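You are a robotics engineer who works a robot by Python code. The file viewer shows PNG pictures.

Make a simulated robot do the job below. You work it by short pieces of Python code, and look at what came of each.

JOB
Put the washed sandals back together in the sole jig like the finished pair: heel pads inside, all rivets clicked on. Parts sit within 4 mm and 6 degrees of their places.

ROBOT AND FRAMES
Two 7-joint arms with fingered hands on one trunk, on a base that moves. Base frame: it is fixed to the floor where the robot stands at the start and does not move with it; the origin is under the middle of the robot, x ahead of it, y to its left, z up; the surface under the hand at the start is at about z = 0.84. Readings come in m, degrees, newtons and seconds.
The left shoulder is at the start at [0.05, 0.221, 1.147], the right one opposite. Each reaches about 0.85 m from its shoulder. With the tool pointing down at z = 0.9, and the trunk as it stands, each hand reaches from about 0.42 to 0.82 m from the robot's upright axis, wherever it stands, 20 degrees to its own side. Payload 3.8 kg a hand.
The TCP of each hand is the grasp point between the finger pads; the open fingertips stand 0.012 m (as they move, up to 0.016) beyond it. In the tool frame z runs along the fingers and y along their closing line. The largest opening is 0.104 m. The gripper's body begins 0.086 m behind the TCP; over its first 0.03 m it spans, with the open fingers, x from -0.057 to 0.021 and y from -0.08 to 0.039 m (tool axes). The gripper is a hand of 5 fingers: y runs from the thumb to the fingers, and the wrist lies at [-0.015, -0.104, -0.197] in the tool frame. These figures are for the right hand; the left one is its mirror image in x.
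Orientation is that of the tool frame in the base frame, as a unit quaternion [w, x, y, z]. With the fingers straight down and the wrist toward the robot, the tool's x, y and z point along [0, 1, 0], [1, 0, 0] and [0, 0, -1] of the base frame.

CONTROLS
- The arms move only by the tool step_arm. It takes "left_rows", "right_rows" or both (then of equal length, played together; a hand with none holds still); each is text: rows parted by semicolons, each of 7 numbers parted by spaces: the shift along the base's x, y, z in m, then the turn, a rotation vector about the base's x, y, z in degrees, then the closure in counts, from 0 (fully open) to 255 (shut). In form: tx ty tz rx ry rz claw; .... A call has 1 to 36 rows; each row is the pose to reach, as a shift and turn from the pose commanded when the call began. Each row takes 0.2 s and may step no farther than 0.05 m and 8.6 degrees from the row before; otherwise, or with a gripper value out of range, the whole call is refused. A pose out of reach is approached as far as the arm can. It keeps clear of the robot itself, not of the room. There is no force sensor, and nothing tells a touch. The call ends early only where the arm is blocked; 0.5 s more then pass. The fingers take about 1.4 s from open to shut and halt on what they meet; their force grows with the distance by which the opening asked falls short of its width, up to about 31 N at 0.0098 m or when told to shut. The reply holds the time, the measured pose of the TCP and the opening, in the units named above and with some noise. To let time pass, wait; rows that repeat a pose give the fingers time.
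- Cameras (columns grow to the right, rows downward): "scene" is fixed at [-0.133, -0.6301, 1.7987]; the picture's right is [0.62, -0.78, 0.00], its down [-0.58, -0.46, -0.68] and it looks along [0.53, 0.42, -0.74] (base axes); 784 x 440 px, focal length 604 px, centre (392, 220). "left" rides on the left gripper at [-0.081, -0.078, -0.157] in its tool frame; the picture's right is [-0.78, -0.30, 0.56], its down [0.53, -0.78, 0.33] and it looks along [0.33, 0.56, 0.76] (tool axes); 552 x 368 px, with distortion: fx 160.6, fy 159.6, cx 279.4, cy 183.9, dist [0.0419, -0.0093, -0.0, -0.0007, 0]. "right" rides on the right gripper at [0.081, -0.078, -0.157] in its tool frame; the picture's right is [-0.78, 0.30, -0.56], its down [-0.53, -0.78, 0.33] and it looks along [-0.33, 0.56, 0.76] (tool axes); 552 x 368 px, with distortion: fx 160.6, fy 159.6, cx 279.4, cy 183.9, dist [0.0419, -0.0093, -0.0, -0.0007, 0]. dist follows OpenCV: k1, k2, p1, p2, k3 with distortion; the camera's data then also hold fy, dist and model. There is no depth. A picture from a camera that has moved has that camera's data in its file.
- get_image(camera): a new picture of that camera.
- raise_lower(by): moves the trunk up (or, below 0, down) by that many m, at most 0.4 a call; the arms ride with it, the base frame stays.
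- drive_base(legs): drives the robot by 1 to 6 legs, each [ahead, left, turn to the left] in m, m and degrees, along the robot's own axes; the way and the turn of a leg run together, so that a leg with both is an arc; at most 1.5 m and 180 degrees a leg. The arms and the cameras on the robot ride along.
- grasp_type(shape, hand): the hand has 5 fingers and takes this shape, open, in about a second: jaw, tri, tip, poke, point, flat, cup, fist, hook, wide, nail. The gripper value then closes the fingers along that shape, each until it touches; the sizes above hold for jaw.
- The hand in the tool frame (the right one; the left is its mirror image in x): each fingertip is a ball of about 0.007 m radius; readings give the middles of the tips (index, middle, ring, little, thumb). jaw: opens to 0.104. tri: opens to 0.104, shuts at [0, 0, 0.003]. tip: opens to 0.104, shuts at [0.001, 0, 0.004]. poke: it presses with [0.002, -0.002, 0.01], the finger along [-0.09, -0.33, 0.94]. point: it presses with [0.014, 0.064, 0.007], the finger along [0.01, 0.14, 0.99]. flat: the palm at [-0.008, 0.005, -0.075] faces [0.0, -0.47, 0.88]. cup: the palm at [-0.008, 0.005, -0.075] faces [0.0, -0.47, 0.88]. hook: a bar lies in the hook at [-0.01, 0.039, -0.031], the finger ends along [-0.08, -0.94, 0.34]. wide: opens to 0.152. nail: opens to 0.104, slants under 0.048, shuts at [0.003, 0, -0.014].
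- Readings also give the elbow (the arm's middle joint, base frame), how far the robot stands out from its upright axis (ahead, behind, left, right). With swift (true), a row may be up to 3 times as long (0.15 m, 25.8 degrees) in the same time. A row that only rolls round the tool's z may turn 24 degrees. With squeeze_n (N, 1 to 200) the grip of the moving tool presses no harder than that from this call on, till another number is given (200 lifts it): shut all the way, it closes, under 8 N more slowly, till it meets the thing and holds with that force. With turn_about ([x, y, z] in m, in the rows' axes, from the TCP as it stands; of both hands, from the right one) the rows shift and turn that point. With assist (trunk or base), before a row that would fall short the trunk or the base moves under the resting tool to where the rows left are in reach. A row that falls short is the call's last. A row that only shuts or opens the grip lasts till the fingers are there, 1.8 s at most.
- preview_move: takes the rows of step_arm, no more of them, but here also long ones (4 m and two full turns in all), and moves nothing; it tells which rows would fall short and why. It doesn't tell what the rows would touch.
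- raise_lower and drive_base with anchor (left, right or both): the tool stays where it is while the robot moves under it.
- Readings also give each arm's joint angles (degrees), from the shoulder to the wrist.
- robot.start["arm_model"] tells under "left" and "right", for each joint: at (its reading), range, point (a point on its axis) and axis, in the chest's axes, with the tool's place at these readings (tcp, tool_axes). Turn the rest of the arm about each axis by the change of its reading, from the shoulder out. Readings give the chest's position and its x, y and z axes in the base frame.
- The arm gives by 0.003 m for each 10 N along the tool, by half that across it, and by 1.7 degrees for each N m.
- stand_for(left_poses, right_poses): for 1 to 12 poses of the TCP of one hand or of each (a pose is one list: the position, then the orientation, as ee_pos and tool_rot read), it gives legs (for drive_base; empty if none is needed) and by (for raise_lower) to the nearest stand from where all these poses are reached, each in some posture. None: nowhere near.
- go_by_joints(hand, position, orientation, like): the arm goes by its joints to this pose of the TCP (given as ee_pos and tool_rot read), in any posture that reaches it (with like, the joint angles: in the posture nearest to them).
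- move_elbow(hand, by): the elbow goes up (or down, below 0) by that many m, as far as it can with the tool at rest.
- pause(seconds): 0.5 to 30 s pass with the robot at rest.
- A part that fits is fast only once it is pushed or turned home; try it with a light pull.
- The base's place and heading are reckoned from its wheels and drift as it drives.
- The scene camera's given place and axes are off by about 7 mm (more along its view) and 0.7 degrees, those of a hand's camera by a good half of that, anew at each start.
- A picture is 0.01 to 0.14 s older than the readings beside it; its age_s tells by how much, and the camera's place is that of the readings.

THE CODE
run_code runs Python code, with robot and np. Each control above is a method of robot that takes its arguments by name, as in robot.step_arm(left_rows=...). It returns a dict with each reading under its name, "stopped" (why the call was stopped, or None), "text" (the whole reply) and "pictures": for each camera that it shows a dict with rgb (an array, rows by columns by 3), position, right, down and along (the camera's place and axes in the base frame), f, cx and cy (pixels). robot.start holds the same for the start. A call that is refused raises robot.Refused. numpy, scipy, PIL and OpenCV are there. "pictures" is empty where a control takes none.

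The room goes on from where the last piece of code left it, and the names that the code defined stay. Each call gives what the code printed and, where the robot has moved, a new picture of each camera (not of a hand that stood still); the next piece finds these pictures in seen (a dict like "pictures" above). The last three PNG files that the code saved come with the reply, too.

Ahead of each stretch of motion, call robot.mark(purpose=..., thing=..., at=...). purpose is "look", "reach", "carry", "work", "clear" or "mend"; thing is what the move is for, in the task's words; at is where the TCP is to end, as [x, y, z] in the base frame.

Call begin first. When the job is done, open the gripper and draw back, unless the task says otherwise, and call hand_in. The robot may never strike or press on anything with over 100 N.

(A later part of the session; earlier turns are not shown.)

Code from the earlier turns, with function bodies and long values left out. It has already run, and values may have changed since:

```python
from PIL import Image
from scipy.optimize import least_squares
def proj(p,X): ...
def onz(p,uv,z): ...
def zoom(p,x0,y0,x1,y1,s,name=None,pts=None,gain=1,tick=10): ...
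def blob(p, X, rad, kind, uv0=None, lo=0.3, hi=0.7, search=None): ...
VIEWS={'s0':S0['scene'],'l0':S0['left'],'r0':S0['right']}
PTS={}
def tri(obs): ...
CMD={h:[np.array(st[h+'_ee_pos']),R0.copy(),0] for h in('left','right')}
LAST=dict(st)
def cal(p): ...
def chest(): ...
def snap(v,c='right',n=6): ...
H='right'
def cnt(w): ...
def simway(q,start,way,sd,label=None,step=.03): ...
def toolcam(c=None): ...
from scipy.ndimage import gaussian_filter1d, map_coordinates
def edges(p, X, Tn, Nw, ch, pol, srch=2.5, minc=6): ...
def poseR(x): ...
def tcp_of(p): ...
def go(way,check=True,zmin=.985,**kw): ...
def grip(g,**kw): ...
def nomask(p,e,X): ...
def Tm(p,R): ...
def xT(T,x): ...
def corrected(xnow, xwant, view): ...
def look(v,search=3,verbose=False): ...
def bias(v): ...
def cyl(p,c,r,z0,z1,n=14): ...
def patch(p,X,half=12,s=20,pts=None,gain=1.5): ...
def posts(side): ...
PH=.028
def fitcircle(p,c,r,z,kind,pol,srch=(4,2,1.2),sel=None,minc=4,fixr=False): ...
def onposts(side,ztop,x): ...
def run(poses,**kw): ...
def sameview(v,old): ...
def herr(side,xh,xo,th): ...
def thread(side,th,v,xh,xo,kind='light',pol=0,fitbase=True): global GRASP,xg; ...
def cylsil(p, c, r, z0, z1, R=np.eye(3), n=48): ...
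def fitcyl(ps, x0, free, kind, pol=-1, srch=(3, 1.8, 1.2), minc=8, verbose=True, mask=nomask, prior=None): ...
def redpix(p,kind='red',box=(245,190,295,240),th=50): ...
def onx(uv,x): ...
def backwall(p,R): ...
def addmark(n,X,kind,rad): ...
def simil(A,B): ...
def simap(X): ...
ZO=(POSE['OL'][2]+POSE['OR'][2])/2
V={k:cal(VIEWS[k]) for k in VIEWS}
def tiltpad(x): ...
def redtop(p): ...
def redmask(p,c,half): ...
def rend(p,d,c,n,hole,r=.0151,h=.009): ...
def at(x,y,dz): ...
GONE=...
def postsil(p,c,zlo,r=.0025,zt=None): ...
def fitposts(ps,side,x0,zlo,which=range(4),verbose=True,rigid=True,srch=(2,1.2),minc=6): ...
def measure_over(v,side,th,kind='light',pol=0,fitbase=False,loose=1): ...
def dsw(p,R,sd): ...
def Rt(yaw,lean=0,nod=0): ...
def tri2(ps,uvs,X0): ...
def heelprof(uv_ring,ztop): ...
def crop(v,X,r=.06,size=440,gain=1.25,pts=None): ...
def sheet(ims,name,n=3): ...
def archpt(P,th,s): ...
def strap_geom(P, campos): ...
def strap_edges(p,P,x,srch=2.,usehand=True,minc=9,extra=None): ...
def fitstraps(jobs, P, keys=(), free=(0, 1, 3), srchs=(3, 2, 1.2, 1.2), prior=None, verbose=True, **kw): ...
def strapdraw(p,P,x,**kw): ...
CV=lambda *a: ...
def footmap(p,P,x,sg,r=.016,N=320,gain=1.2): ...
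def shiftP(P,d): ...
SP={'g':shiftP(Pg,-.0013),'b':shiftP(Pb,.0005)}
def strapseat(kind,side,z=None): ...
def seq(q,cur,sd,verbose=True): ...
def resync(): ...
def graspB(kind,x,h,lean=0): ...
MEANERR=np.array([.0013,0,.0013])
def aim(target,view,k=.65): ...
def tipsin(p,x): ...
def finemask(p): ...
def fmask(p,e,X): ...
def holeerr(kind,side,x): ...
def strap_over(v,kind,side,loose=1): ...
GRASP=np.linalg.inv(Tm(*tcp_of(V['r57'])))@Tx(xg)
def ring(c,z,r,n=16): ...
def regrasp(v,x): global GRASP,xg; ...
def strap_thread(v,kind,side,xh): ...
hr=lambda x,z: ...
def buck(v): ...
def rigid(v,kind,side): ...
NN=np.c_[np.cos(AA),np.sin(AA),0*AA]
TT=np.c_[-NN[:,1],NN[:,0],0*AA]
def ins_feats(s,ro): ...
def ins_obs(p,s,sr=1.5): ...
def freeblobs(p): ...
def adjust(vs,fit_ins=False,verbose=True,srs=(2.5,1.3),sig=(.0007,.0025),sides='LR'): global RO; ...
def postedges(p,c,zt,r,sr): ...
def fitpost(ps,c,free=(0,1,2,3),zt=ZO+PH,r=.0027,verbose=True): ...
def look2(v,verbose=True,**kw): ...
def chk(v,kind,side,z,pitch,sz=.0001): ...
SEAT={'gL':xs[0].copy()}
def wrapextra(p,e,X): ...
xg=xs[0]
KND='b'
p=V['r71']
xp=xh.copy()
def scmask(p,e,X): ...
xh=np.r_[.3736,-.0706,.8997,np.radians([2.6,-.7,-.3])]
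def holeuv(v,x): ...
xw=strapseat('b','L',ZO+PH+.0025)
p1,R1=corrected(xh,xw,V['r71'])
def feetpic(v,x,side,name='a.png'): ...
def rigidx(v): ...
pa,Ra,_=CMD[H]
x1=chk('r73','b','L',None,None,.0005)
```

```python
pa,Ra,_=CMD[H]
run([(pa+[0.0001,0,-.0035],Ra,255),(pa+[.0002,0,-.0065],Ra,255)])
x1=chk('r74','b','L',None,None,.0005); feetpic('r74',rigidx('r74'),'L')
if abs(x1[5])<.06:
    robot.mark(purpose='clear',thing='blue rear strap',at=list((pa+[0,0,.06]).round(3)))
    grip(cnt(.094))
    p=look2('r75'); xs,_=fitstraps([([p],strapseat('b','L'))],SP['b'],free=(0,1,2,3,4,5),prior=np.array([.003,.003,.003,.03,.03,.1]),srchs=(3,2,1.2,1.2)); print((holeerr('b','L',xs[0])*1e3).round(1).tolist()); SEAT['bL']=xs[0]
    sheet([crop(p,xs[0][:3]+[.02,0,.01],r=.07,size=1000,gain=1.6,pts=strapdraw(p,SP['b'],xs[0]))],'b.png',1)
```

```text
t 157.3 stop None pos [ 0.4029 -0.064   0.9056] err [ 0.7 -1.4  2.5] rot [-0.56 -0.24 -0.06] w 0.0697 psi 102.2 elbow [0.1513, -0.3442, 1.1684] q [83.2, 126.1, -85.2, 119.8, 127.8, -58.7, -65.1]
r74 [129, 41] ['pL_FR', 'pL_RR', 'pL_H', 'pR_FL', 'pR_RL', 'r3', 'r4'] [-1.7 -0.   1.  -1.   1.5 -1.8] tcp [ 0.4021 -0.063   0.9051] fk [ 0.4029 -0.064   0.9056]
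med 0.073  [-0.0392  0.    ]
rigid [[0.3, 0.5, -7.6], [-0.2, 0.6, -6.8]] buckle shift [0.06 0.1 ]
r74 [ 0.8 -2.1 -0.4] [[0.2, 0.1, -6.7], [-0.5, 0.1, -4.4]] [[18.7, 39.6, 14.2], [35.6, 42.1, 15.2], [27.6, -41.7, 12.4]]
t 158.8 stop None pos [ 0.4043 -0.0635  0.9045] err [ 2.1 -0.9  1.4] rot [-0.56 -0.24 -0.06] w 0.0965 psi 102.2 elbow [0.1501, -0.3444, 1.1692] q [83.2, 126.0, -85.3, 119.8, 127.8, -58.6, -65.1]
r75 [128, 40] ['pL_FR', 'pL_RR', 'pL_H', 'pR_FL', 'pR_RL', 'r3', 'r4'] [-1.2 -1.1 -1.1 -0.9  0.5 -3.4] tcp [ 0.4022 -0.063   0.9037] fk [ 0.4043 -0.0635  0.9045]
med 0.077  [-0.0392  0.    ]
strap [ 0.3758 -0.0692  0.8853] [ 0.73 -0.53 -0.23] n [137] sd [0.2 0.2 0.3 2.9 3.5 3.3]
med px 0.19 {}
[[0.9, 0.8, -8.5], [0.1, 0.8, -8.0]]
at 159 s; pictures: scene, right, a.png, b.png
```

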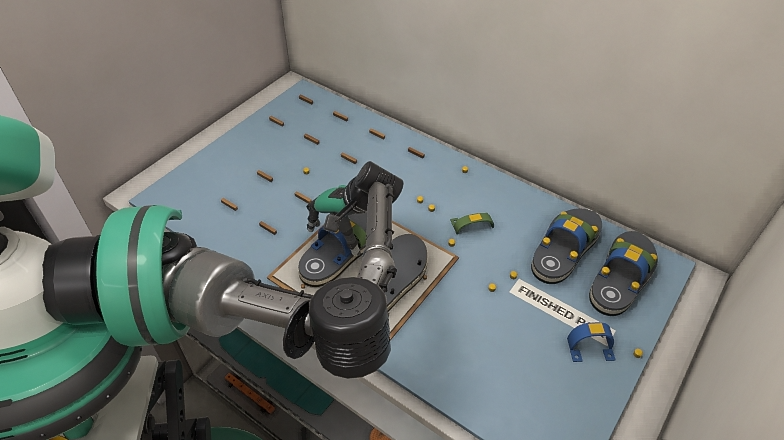

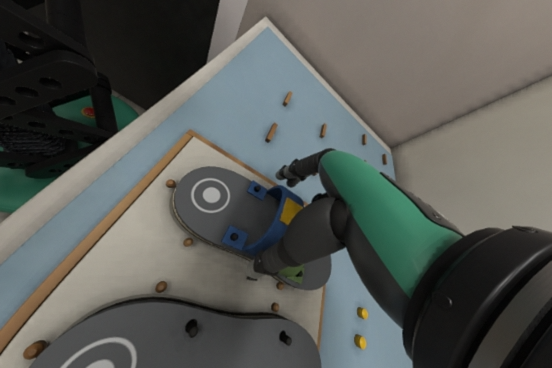

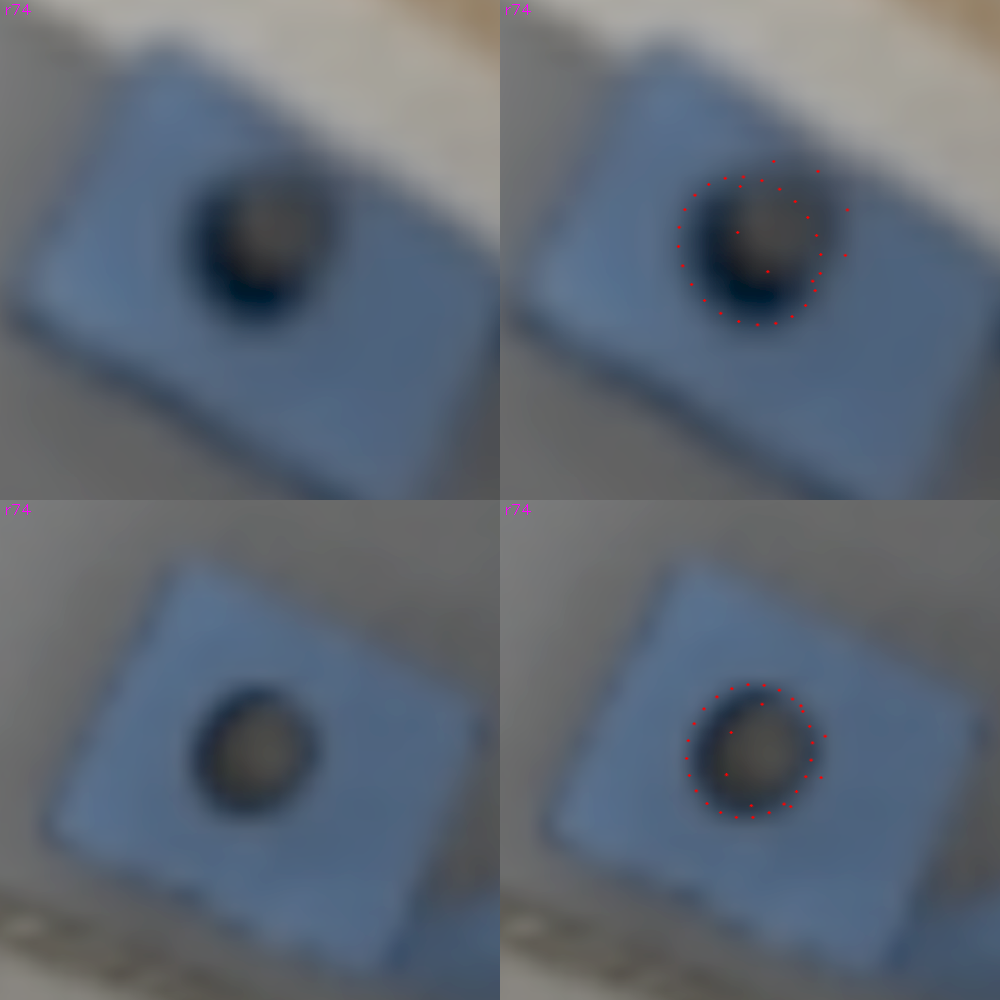

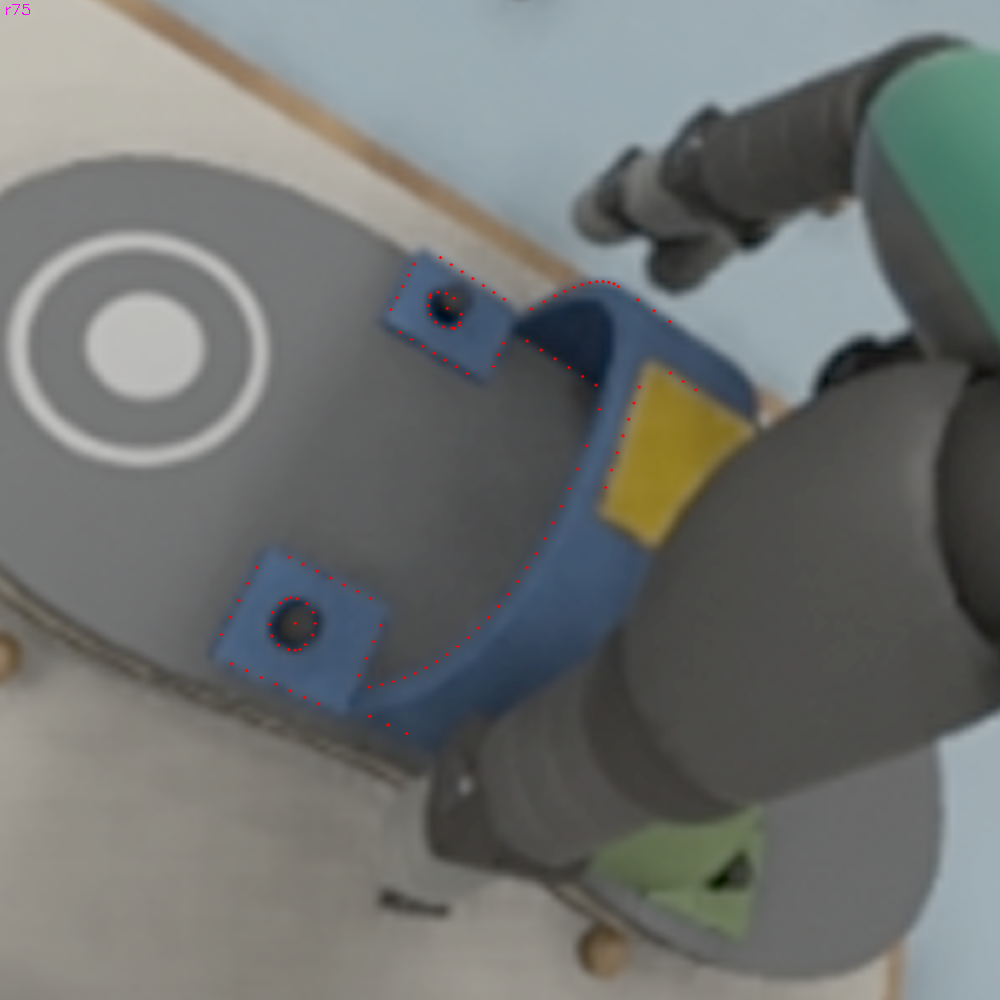

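```python
print([ (v,VIEWS[v]['tips'][[0,4]].round(3).tolist()) for v in('r31','r32','r34','r35','r37','r39','r40','r41')])
ims=[zoom(V[v],240,165,320,265,6,None,gain=1.8) for v in('r37','r35','r41')]; Image.fromarray(np.hstack(ims)).save('a.png')
# rivet size from close views
for n,vs in(('r4',('r53','r59','r67','r75','s45')),('r5',('r46','r44','s45')),('r2',('r37','r36','s45'))):
    x=fitcyl([V[v] for v in vs],[*PTS[n][:2],.8605,.0066,.009],[0,1,2,3,4],'yel'); 
sheet([crop(V[v],PTS[n],r=.014,size=330,gain=1.4) for n,v in(('r4','r53'),('r4','r59'),('r4','r75'),('r5','r46'),('r2','r37'),('r3','r53'),('r1','r5'),('r6','r31'),('r7','r31'),('r8','s45'),('r1','s45'),('r6','s45'))],'b.png',4)
sheet([crop(cal(VIEWS[v]),(.66,-.5,.88),r=.13,size=700,gain=1.4) for v in('r32','r30','r37','r1')],'c.png',2)
```

```text
[('r31', [[0.01, 0.02, 0.004], [0.0, -0.025, 0.003]]), ('r32', [[0.009, 0.018, 0.003], [-0.0, -0.021, 0.003]]), ('r34', [[0.008, 0.016, 0.003], [0.0, -0.022, 0.003]]), ('r35', [[0.009, 0.032, 0.004], [0.001, -0.034, 0.003]]), ('r37', [[0.008, 0.018, 0.004], [0.0, -0.02, 0.003]]), ('r39', [[0.008, 0.017, 0.004], [0.0, -0.02, 0.003]]), ('r40', [[0.008, 0.028, 0.004], [-0.001, -0.029, 0.003]]), ('r41', [[0.008, 0.028, 0.004], [-0.001, -0.029, 0.003]])]
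cyl [ 0.6249 -0.1402  0.8609  0.0059  0.0086] n [48, 48, 48, 48, 48] med 0.14
cyl [ 0.5745 -0.2299  0.8593  0.0057  0.0089] n [48, 48, 48] med 0.12
cyl [ 0.7723 -0.1277  0.8578  0.0072  0.003 ] n [48, 48, 48] med 0.13
at 159 s; pictures: a.png, b.png, c.png
```

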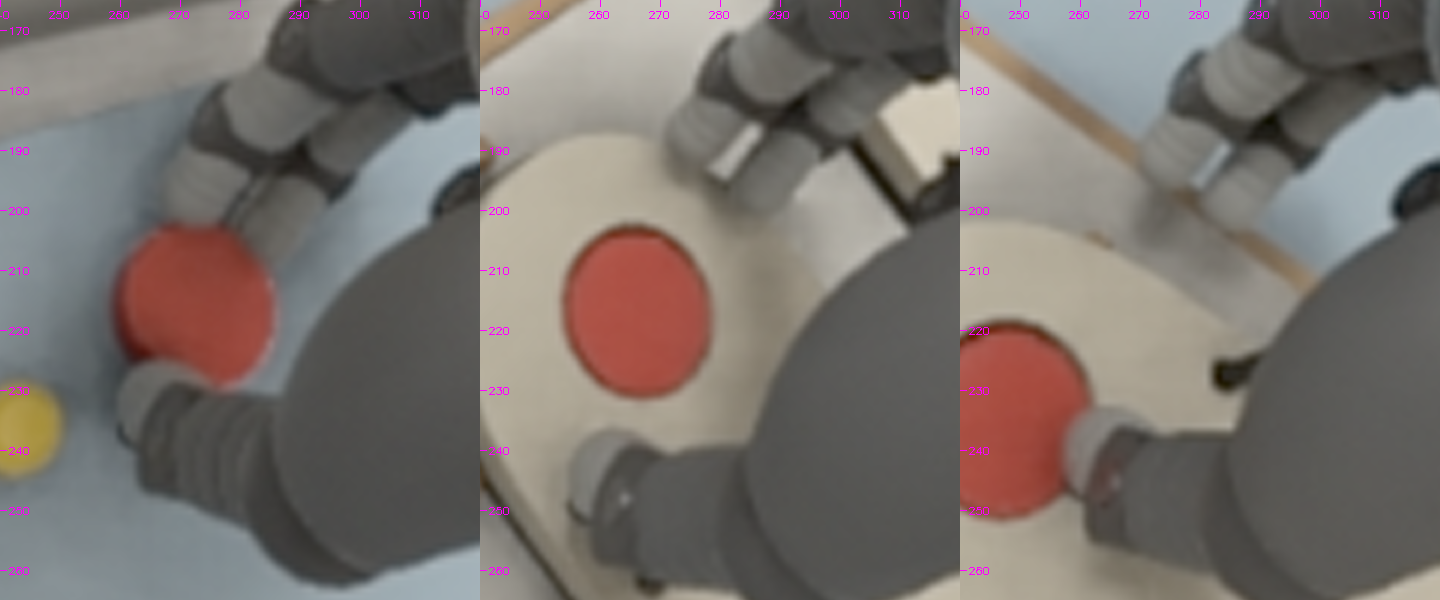

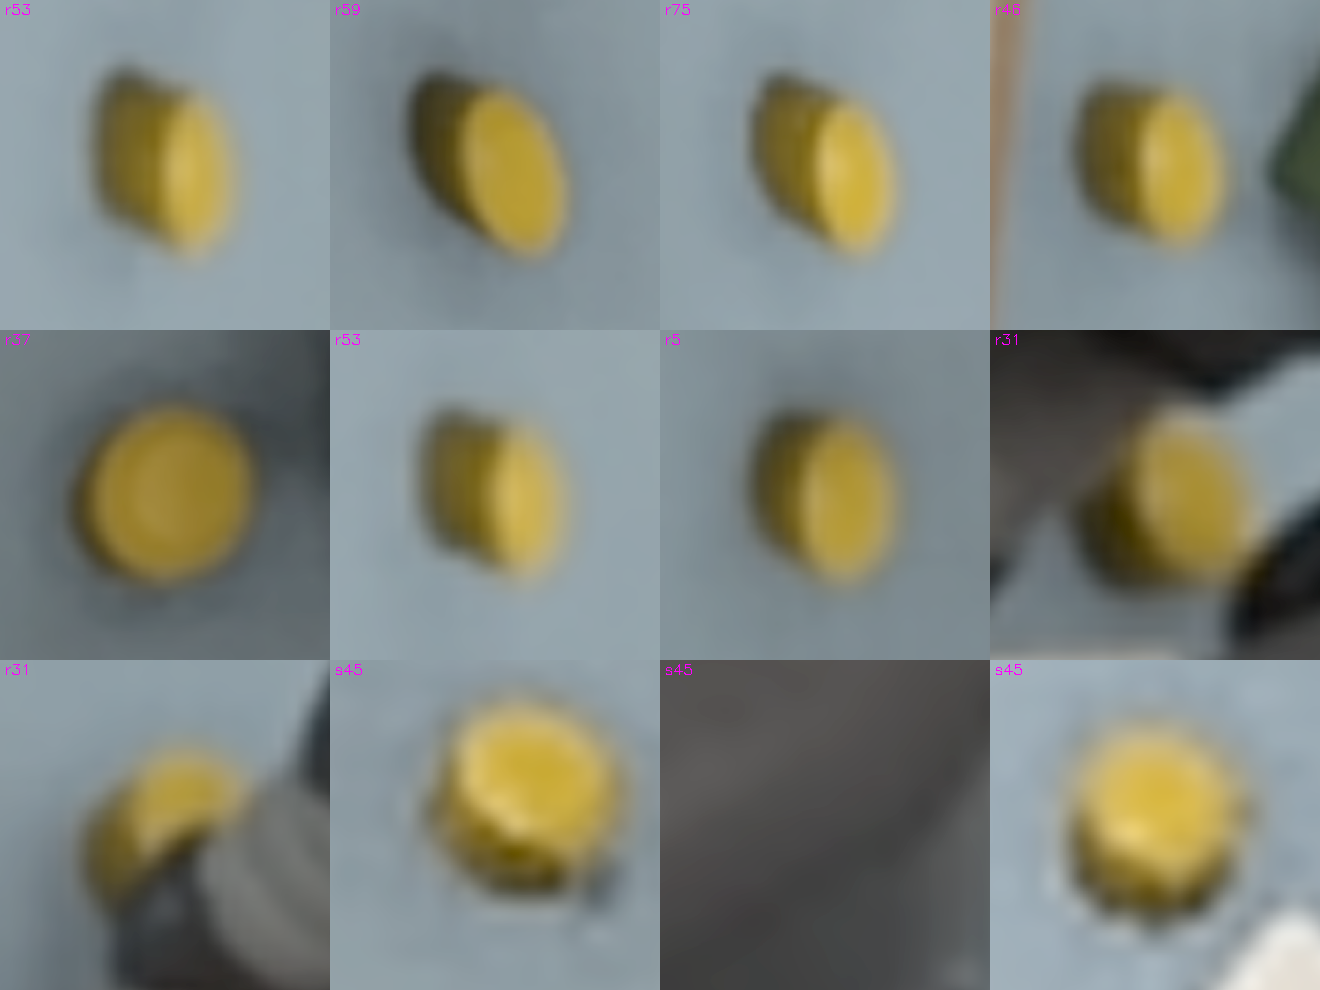

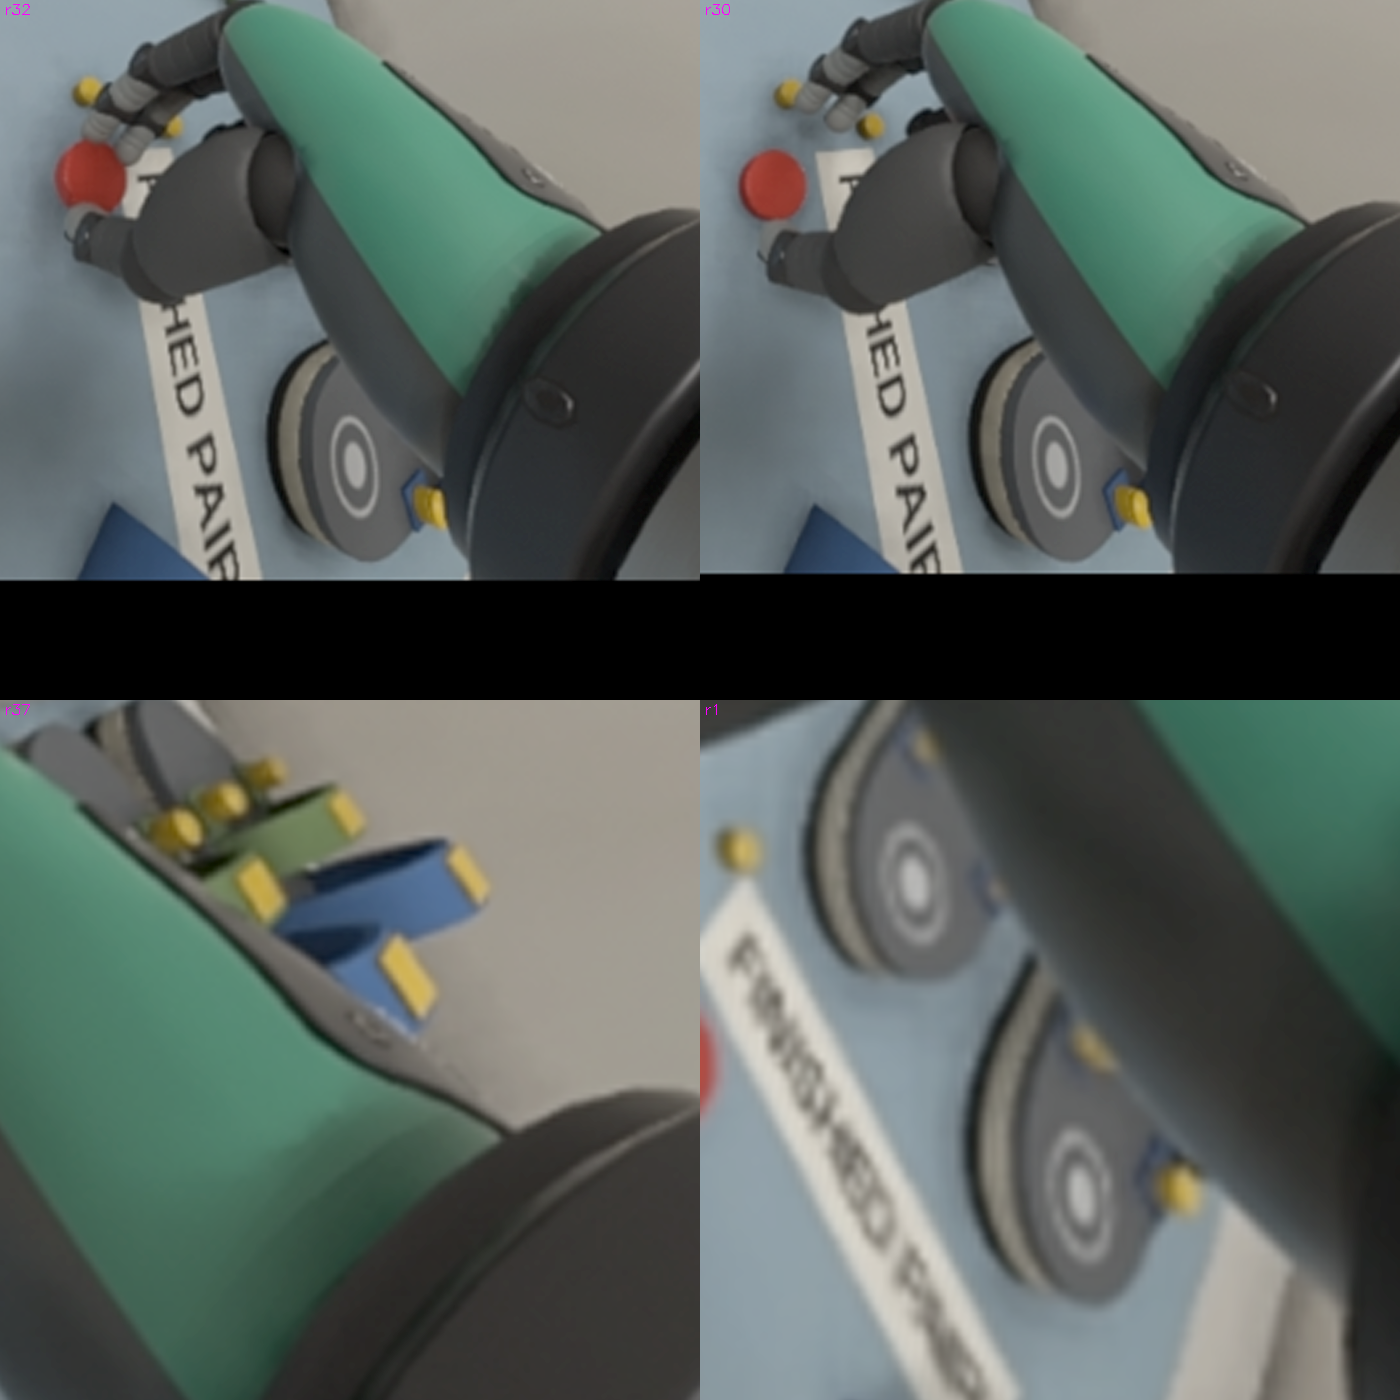

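```python
def topedges(p,x,sr,mask=True):
    X=x[:3]+NN*x[3]; f=p['f32']; ch=(f[...,0]+f[...,1])/2-.75*f[...,2]
    e,n,ok,g=edges(p,X,TT,NN,ch,-1,sr,6)
    if mask is True: ok&=nomask(p if 'tips' in p else VIEWS['r47'],e,X) if p['name']=='right' else True
    elif mask: ok&=mask(p,e,X)
    return e,n,ok
def fittop(ps,x0,free=(0,1,2,3),srs=(3,1.8,1.2),verbose=True,mask=True):
    x=np.array(x0,float); free=list(free)
    for sr in srs:
        D=[(p,)+topedges(p,x,sr,mask) for p in ps]
        def f(v):
            y=x.copy(); y[free]=v; return np.concatenate([((proj(p,y[:3]+NN*y[3])-e)*n).sum(1)[ok]/.2 for p,e,n,ok in D])
        s=least_squares(f,x[free],loss='cauchy',f_scale=max(1,sr/1.2),x_scale=1e-3); x[free]=s.x
    if verbose: print('top',x.round(4),[int(d[3].sum()) for d in D],'med',(np.median(np.abs(s.fun))*.2).round(2))
    return x
RV={}
for n,vs in(('r4',('r53','r59','r67','r75','s45','r0')),('r3',('r53','r75','s45','r0','r54')),('r5',('r46','r44','s45','r0')),('r2',('r37','r36','s45')),('r1',('r5','r7','s43','r46')),('r6',('r30','s45','r1')),('r7',('r32','s45','r1'))):
    RV[n]=fittop(CV(*vs),[*PTS[n][:2],.860,.0066],mask=n not in('r6','r7'))
RV['r8']=fittop(CV('s45'),[*onz(V['s45'],np.array([637.7,351.7]),.860),.0066],free=(0,1,3))
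# bottom of r4 from the dark side
for v in('r53','r59','r75'):
    p=V[v]; x=RV['r4']; d=p['position']-x[:3]; d[2]=0; d/=np.linalg.norm(d); zs=np.arange(-.014,.003,.0002); uv=proj(p,x[:3]+d*x[3]+np.outer(zs,[0,0,1])); P_=map_coordinates(p['f32'][...,2],[uv[:,1],uv[:,0]],order=3); print(v,'bottom',zs[np.gradient(P_).argmin()].round(4))
# finished pair
c=tri([(p,blob(p,onz(V['s45'],np.array([610.5,294]),.876),.0082,'light',search=5)) for p in CV('s45','r32','r30')]); print('ring',c)
X0=onz(V['s45'],np.array([635.2,284.6]),.888); x=fittop(CV('s45','r32','r30'),[*X0,.0066],mask=None,srs=(4,3,1.8,1.2))
sheet([crop(p,x[:3]-[0,0,.005],r=.02,size=450,gain=1.4,pts=proj(p,x[:3]+NN*x[3])) for p in CV('s45','r32','r30')],'a.png',3)
```

```text
top [ 0.6244 -0.1403  0.8606  0.0067] [28, 28, 28, 28, 28, 28] med 0.14
top [ 0.6295 -0.1057  0.8599  0.0065] [28, 28, 28, 28, 28] med 0.17
top [ 0.5732 -0.2301  0.8593  0.0064] [28, 28, 28, 28] med 0.16
top [ 0.7723 -0.1274  0.8593  0.0068] [28, 28, 28] med 0.12
top [0.5381 0.151  0.8593 0.0066] [28, 28, 13, 28] med 0.13
top [ 0.5838 -0.3722  0.8578  0.0067] [28, 28, 28] med 0.2
top [ 0.5306 -0.3553  0.8584  0.0062] [28, 28, 28] med 0.14
top [ 0.5731 -0.6339  0.86    0.0064] [28] med 0.07
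r53 bottom -0.0088
r59 bottom -0.0086
r75 bottom -0.009
ring (array([ 0.6416447 , -0.54297496,  0.87846918]), np.float64(0.39586564311434813))
top [ 0.6825 -0.5706  0.89    0.0068] [28, 24, 28] med 0.18
at 159 s; pictures: a.png
```

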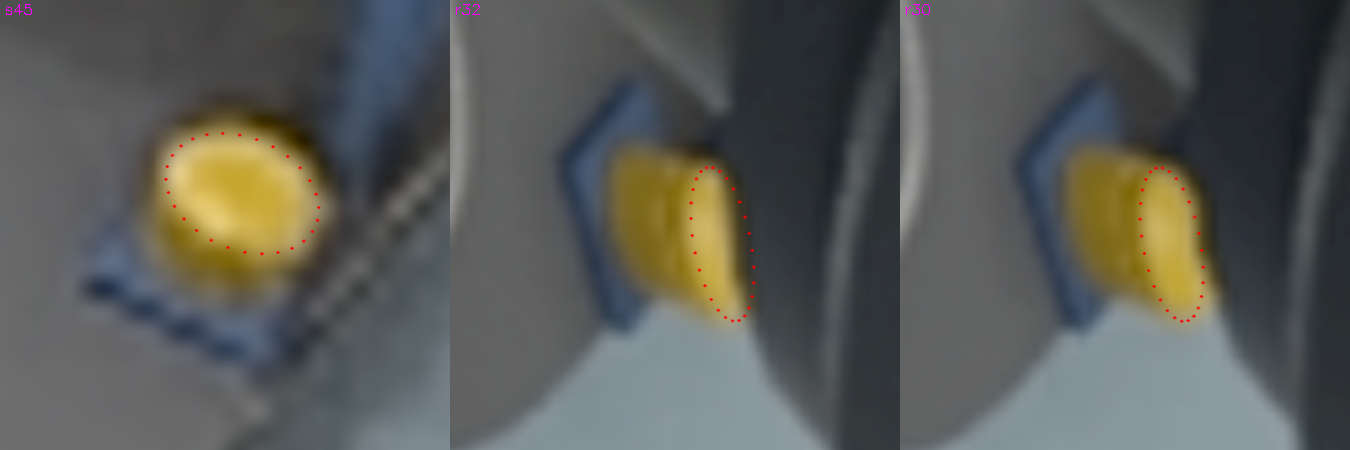

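```python
Pq=np.array(posts('L'))[:,:2]; q=LAST['right_joint angles']; cur=CMD[H][:2]
for n,p_,R_ in(('r1',np.r_[RV['r1'][:2],.864],Rt(85,10)),('FL',np.r_[Pq[0],.90],Rt(100,10)),('r2',np.r_[RV['r2'][:2],.864],Rt(-40,10)),('FR',np.r_[Pq[1],.90],Rt(80,10))):
    q=simway(q,cur,[(np.r_[cur[0][:2],.96],cur[1]),(np.r_[p_[:2],.93],R_),(p_,R_)],chest(),n); cur=(p_,R_); print('   d',dsw(p_,R_,chest()).round(3),backwall(p_,R_).round(3))
robot.mark(purpose='reach',thing='rivet',at=[*RV['r1'][:2].round(3),.864])
pa,Ra,ga=CMD[H]
go([(pa+[0,0,.025],Ra,ga,.015),(pa+[.003,.003,.062],Ra,ga,.03)])
r=robot.grasp_type(shape='tip',hand='right'); LAST.update({k:v for k,v in r.items() if k!='pictures'}); CMD[H][2]=0; print(r['right_fingertips'],r['right_grip_width'])
Rg=Rt(85,10); pre=np.r_[RV['r1'][:2],.884]-MEANERR
go([(CMD[H][0]+[.05,.08,0],Rg,cnt(.06)),(pre+[0,0,.02],Rg,cnt(.026)),(pre,Rg,cnt(.026),.015)])
print(LAST['right_fingertips'])
p=look('r76',verbose=True); V['s52']=cal(snap('s52','scene'))
x=fittop([p],RV['r1'],free=(0,1),mask=None)
t,Rr=tcp_of(p); T=p['tips']@Rr.T+t; print(T.round(4))
sheet([crop(p,t,r=.05,size=700,gain=1.7,pts=np.vstack([proj(p,T),proj(p,x[:3]+NN*x[3])])),crop(V['s52'],t+[0,0,.035],r=.09,size=700,gain=1.5,pts=proj(V['s52'],T))],'a.png',2)
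```

```text
r1       elbow zmin 1.088 ymin -0.35 end [ 0.34 -0.18  1.09] margin 20 (j2) q [ 74.  73. -70.  78. 116. -62. -43.]
   d 0.521 0.216
FL       elbow zmin 1.091 ymin -0.30 end [ 0.25 -0.3   1.15] margin 30 (j5) q [ 74. 105. -76.  96. 134. -73. -70.]
   d 0.46 0.297
r2       elbow zmin 1.071 ymin -0.31 end [ 0.34 -0.17  1.07] margin 30 (j5) q [ 64.  69. -47.  47.  46. -63.  69.]
   d 0.593 0.022
FR       elbow zmin 1.075 ymin -0.33 end [ 0.19 -0.33  1.16] margin 28 (j5) q [ 80. 118. -85. 100. 136. -65. -63.]
   d 0.446 0.305
t 160.0 stop None pos [ 0.4053 -0.0581  0.9654] err [0.1 1.5 0.3] rot [-0.67 -0.24 -0.06] w 0.0964 psi 97.4 elbow [0.15, -0.3427, 1.1736] q [83.8, 126.5, -75.0, 119.3, 130.1, -66.7, -59.1]
[[0.0006, 0.0569, 0.0025], [-0.009, -0.0046, -0.0454], [-0.0253, -0.0073, -0.0547], [-0.0369, -0.0076, -0.0618], [0.0, -0.0588, 0.0021]] 0.0979
t 163.2 stop None pos [0.5382 0.1536 0.8833] err [1.4 2.6 0.6] rot [-0.53 -0.1   0.33] w 0.0265 psi 85.0 elbow [0.338, -0.1785, 1.0867] q [73.8, 72.6, -65.3, 77.7, 113.6, -65.4, -40.5]
[[0.0014, 0.0176, 0.0042], [-0.0081, -0.004, -0.0481], [-0.0248, -0.0068, -0.0565], [-0.0359, -0.0081, -0.0618], [0.0003, -0.0198, 0.002]]
r76 1 ['r1'] [ 0.2  1.  -0.2 -1.5  0.4 -0.2]
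top [0.538  0.1499 0.8593 0.0066] [23] med 0.11
[[0.5384 0.17   0.8787]
 [0.5549 0.1474 0.9288]
 [0.5725 0.1432 0.9343]
 [0.5842 0.141  0.9376]
 [0.5367 0.1327 0.8811]]
at 163 s; pictures: scene, right, a.png
```

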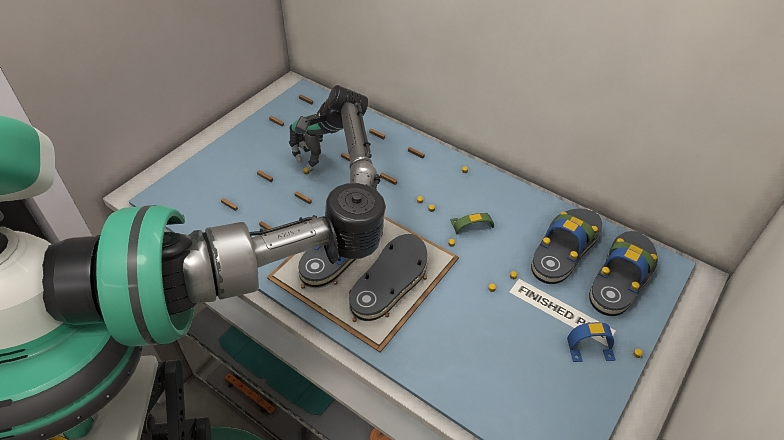

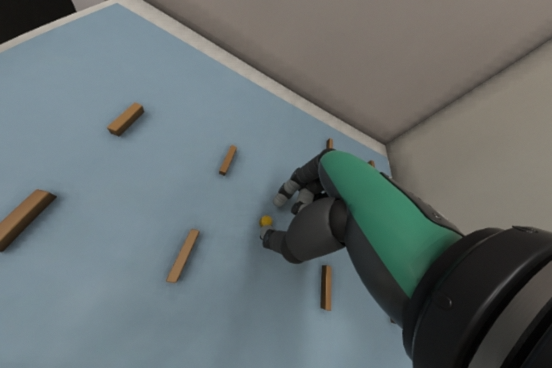

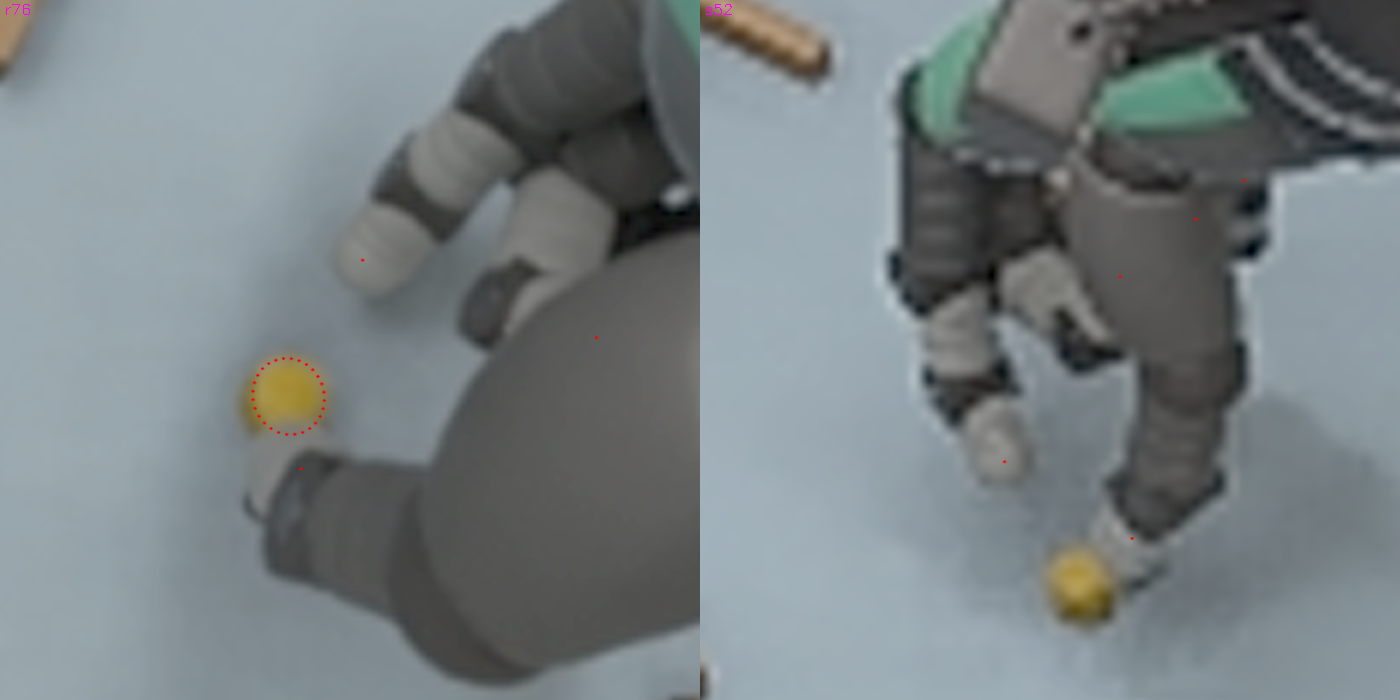

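```python
ps=V['s52']; print(proj(p,T[[0,4]]).round(1),proj(ps,T[[0,4]]).round(1))
zoom(p,252,188,296,252,16,'a.png',gain=1.8,pts=proj(p,T[[0,4]]))
zoom(ps,290,148,326,180,28,'b.png',gain=1.5,pts=proj(ps,T[[0,4]]))
```

```text
[[276.8 201.1]
 [267.8 231.5]] [[298.9 159.2]
 [310.2 166. ]]
at 163 s; pictures: a.png, b.png
```

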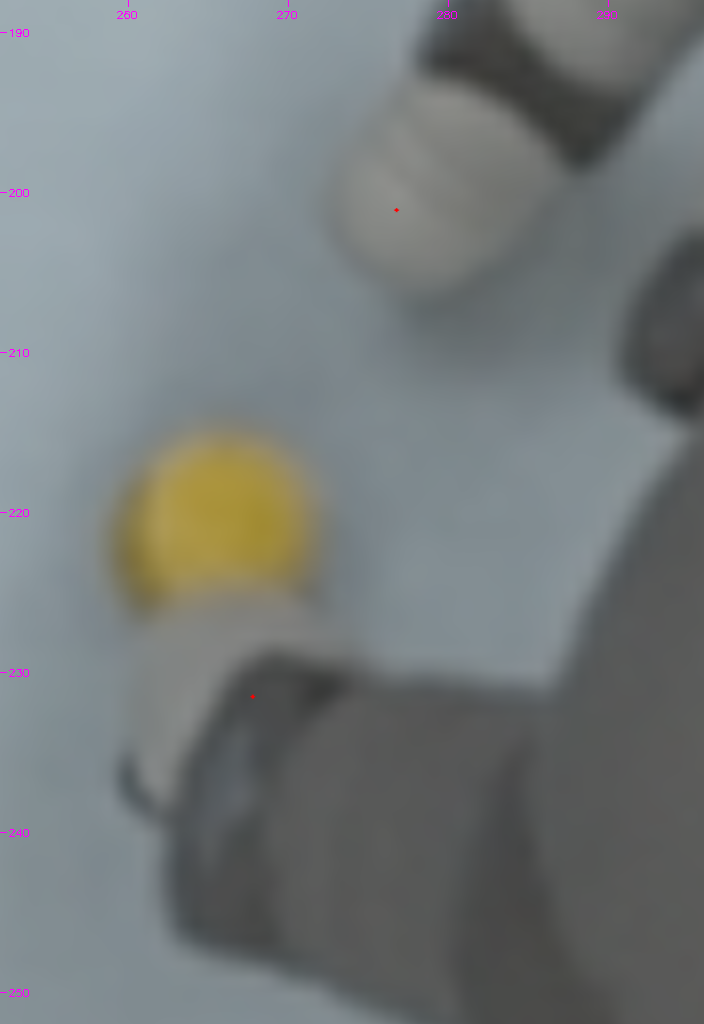

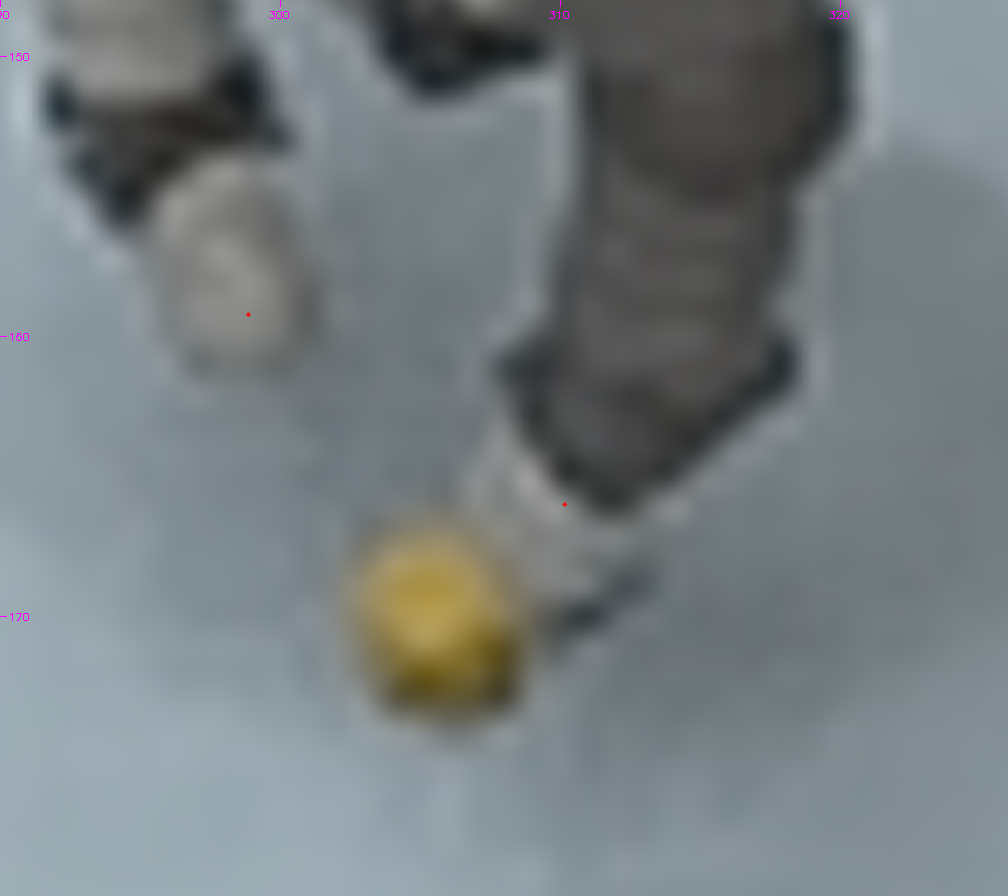

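```python
X,e=tri([(p,np.array([259.9,236.3])),(ps,np.array([310.2,170.6]))]); print((Rr.T@(X-t)).round(4),e)
ZM=.8507; PIN=np.array([.0008,0,.004])
def rivgrasp(xy,R): return np.r_[xy[:2],ZM+.0088]-R@PIN
pg=rivgrasp(x,Rg); c=aim(pg,p,.6); g=cnt(.025)
go([(c+[0,0,.008],Rg,g,.012),(c,Rg,g,.006)])
def rivrel(v,x0,z=None):
    # rivet top and fingertips in the tool frame
    p=V[v]; x=fittop([p],np.r_[x0[:2],ZM+.0089 if z is None else z,.0066],free=(0,1),mask=rivmask); t,Rr=tcp_of(p)
    print('rivet top in tool',((x[:3]-t)@Rr*1e3).round(1),'tips',(p['tips'][[0,4]]*1e3).round(1).tolist(),'tcp z',t[2].round(4)); return x
def rivmask(p,e,X):
    if p['name']!='right': return np.ones(len(e),bool)
    tc=toolcam(); T=p['tips'][4]; u=proj(tc,T); r=.0095/np.linalg.norm(T-tc['position'])*160
    return np.linalg.norm(e-u,axis=1)>r+.5
p=look('r77'); x=rivrel('r77',x); t,Rr=tcp_of(p); V['s53']=cal(snap('s53','scene'))
def rivpic(v,sv,x,name='a.png'):
    p=V[v]; t,Rr=tcp_of(p); T=p['tips'][[0,4]]@Rr.T+t
    sheet([crop(p,t+Rr@PIN,r=.03,size=700,gain=1.7,pts=np.vstack([proj(p,T),proj(p,x[:3]+NN*x[3])])),crop(V[sv],t+Rr@PIN,r=.04,size=700,gain=1.5,pts=np.vstack([proj(V[sv],T),proj(V[sv],x[:3]+NN[::2]*x[3])]))],name,2)
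rivpic('r77','s53',x)
```

```text
[ 0.0034 -0.0254  0.0098] 0.4360753651446885
t 164.3 stop None pos [0.5392 0.1501 0.8637] err [1.6 1.2 1. ] rot [-0.42 -0.1   0.2 ] w 0.0243 psi 86.4 elbow [0.3398, -0.1803, 1.0823] q [71.6, 72.6, -65.5, 77.2, 114.3, -63.4, -42.4]
top [0.5376 0.1503 0.8596 0.0066] [28] med 0.12
rivet top in tool [1.  0.3 4. ] tips [[1.3, 18.9, 3.8], [0.3, -19.8, 2.0]] tcp z 0.8634
at 164 s; pictures: scene, right, a.png
```

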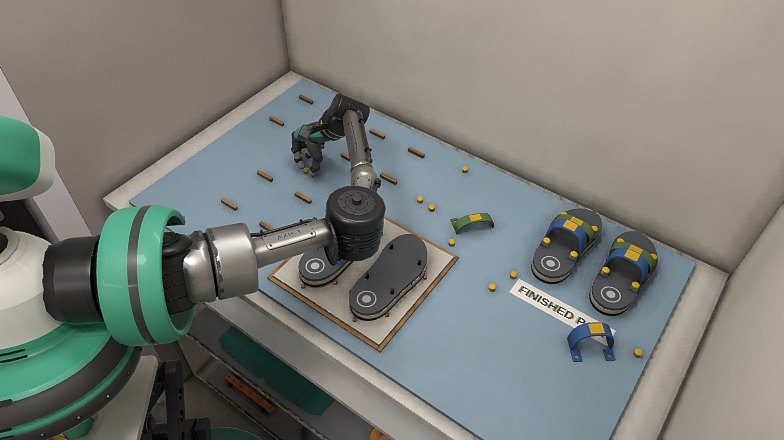

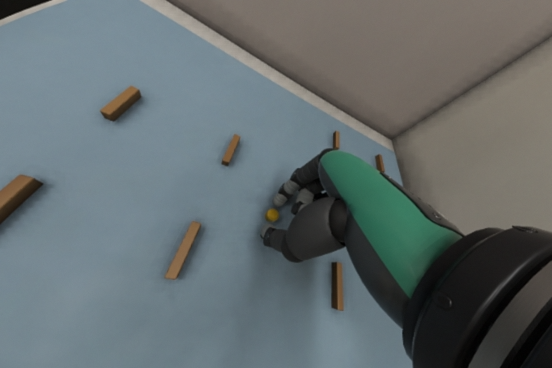

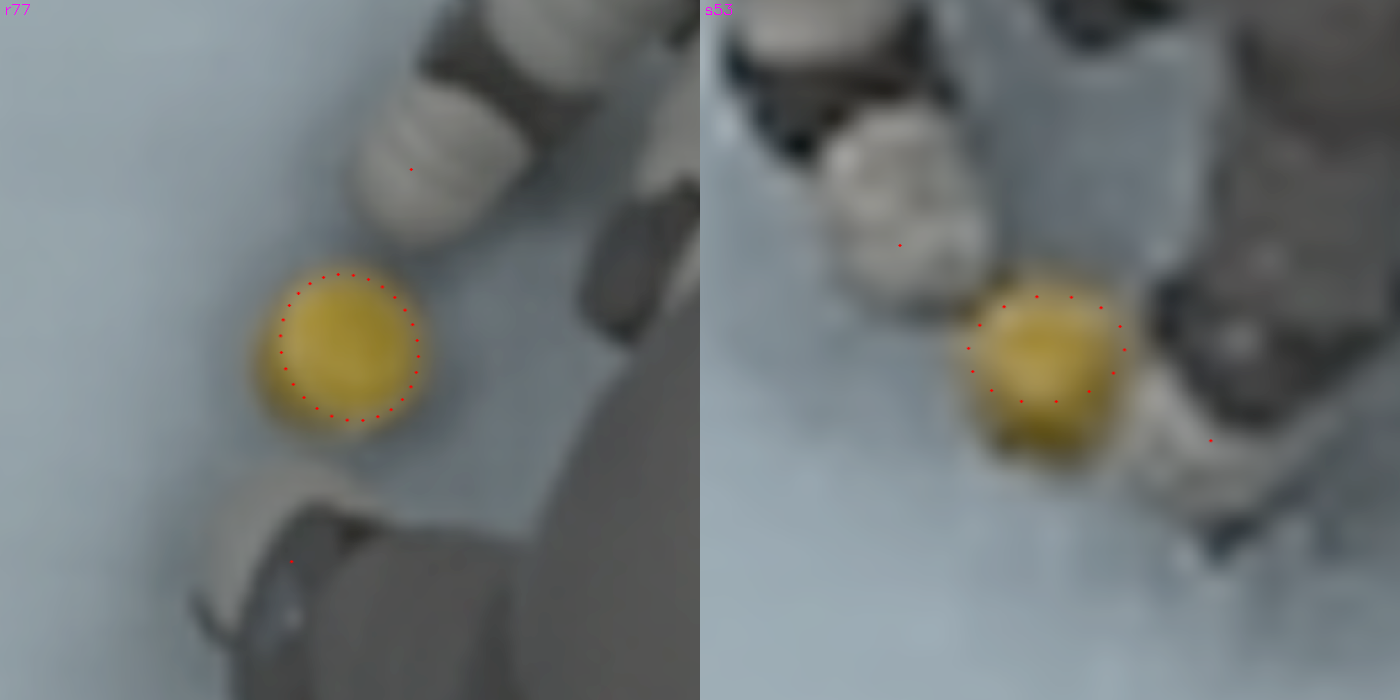

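```python
pa,Ra,ga=CMD[H]
run([(pa-[0,0,.0017],Ra,ga)]); print(LAST['right_fingertips'][0],LAST['right_fingertips'][4])
grip(255,squeeze_n=5); print(LAST['right_fingertips'][0],LAST['right_fingertips'][4])
GONE.add('r1') if isinstance(GONE,set) else GONE.append('r1')
def rivrel(v,x0,z=None,free=(0,1)):
    p=V[v]; x=fittop([p],np.r_[x0[:2],ZM+.0089 if z is None else z,.007],free=free,mask=rivmask); t,Rr=tcp_of(p)
    print('rivet top in tool',((x[:3]-t)@Rr*1e3).round(1),'px',proj(p,x[:3]).round(2),'tips',(p['tips'][[0,4]]*1e3).round(1).tolist(),'tcp z',t[2].round(4)); return x
p=look('r78'); x=rivrel('r78',x); t,Rr=tcp_of(p); RT=(x[:3]-t)@Rr; V['s54']=cal(snap('s54','scene')); rivpic('r78','s54',x,'a.png')
robot.mark(purpose='carry',thing='rivet',at=[*Pq[0].round(3),.9])
pa,Ra,_=CMD[H]
run([(pa+[0,0,.008],Ra,255),(pa+[0,0,.016],Ra,255)])
p=look('r79'); t,Rr=tcp_of(p); X=t+Rr@RT; x=rivrel('r79',X,X[2]); V['s55']=cal(snap('s55','scene')); rivpic('r79','s55',x,'b.png')
```

```text
t 164.9 stop None pos [0.5386 0.1491 0.8636] err [1.  0.2 2.6] rot [-0.2  -0.23  0.18] w 0.0253 psi 86.5 elbow [0.3408, -0.1846, 1.083] q [71.4, 72.7, -65.5, 77.4, 114.3, -63.2, -42.4]
[-0.0004, 0.0186, 0.0035] [0.0003, -0.0198, 0.002]
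t 165.6 stop None pos [0.5379 0.1513 0.8636] err [0.3 2.4 2.6] rot [-0.08 -0.12  0.17] w 0.0129 psi 86.5 elbow [0.3381, -0.1804, 1.0852] q [71.4, 72.8, -65.4, 77.5, 114.5, -63.0, -42.5]
[0.001, 0.0136, 0.0048] [-0.0001, -0.0142, 0.0027]
top [0.5371 0.1516 0.8596 0.007 ] [21] med 0.11
rivet top in tool [-0.5 -0.2  4.5] px [273.07 215.37] tips [[1.0, 13.6, 4.8], [-0.1, -14.2, 2.7]] tcp z 0.8641
t 166.5 stop None pos [0.538  0.1484 0.8782] err [ 0.4 -0.5  1.2] rot [-0.42 -0.1   0.2 ] w 0.0084 psi 86.8 elbow [0.3383, -0.1788, 1.0916] q [75.5, 73.6, -68.4, 78.1, 115.0, -64.2, -41.4]
top [0.5378 0.1471 0.8739 0.007 ] [18] med 0.15
rivet top in tool [-0.1 -1.4  4.6] px [272.44 216.18] tips [[0.5, 10.7, 3.6], [-0.1, -14.2, 2.7]] tcp z 0.8784
at 167 s; pictures: scene, right, a.png, b.png
```

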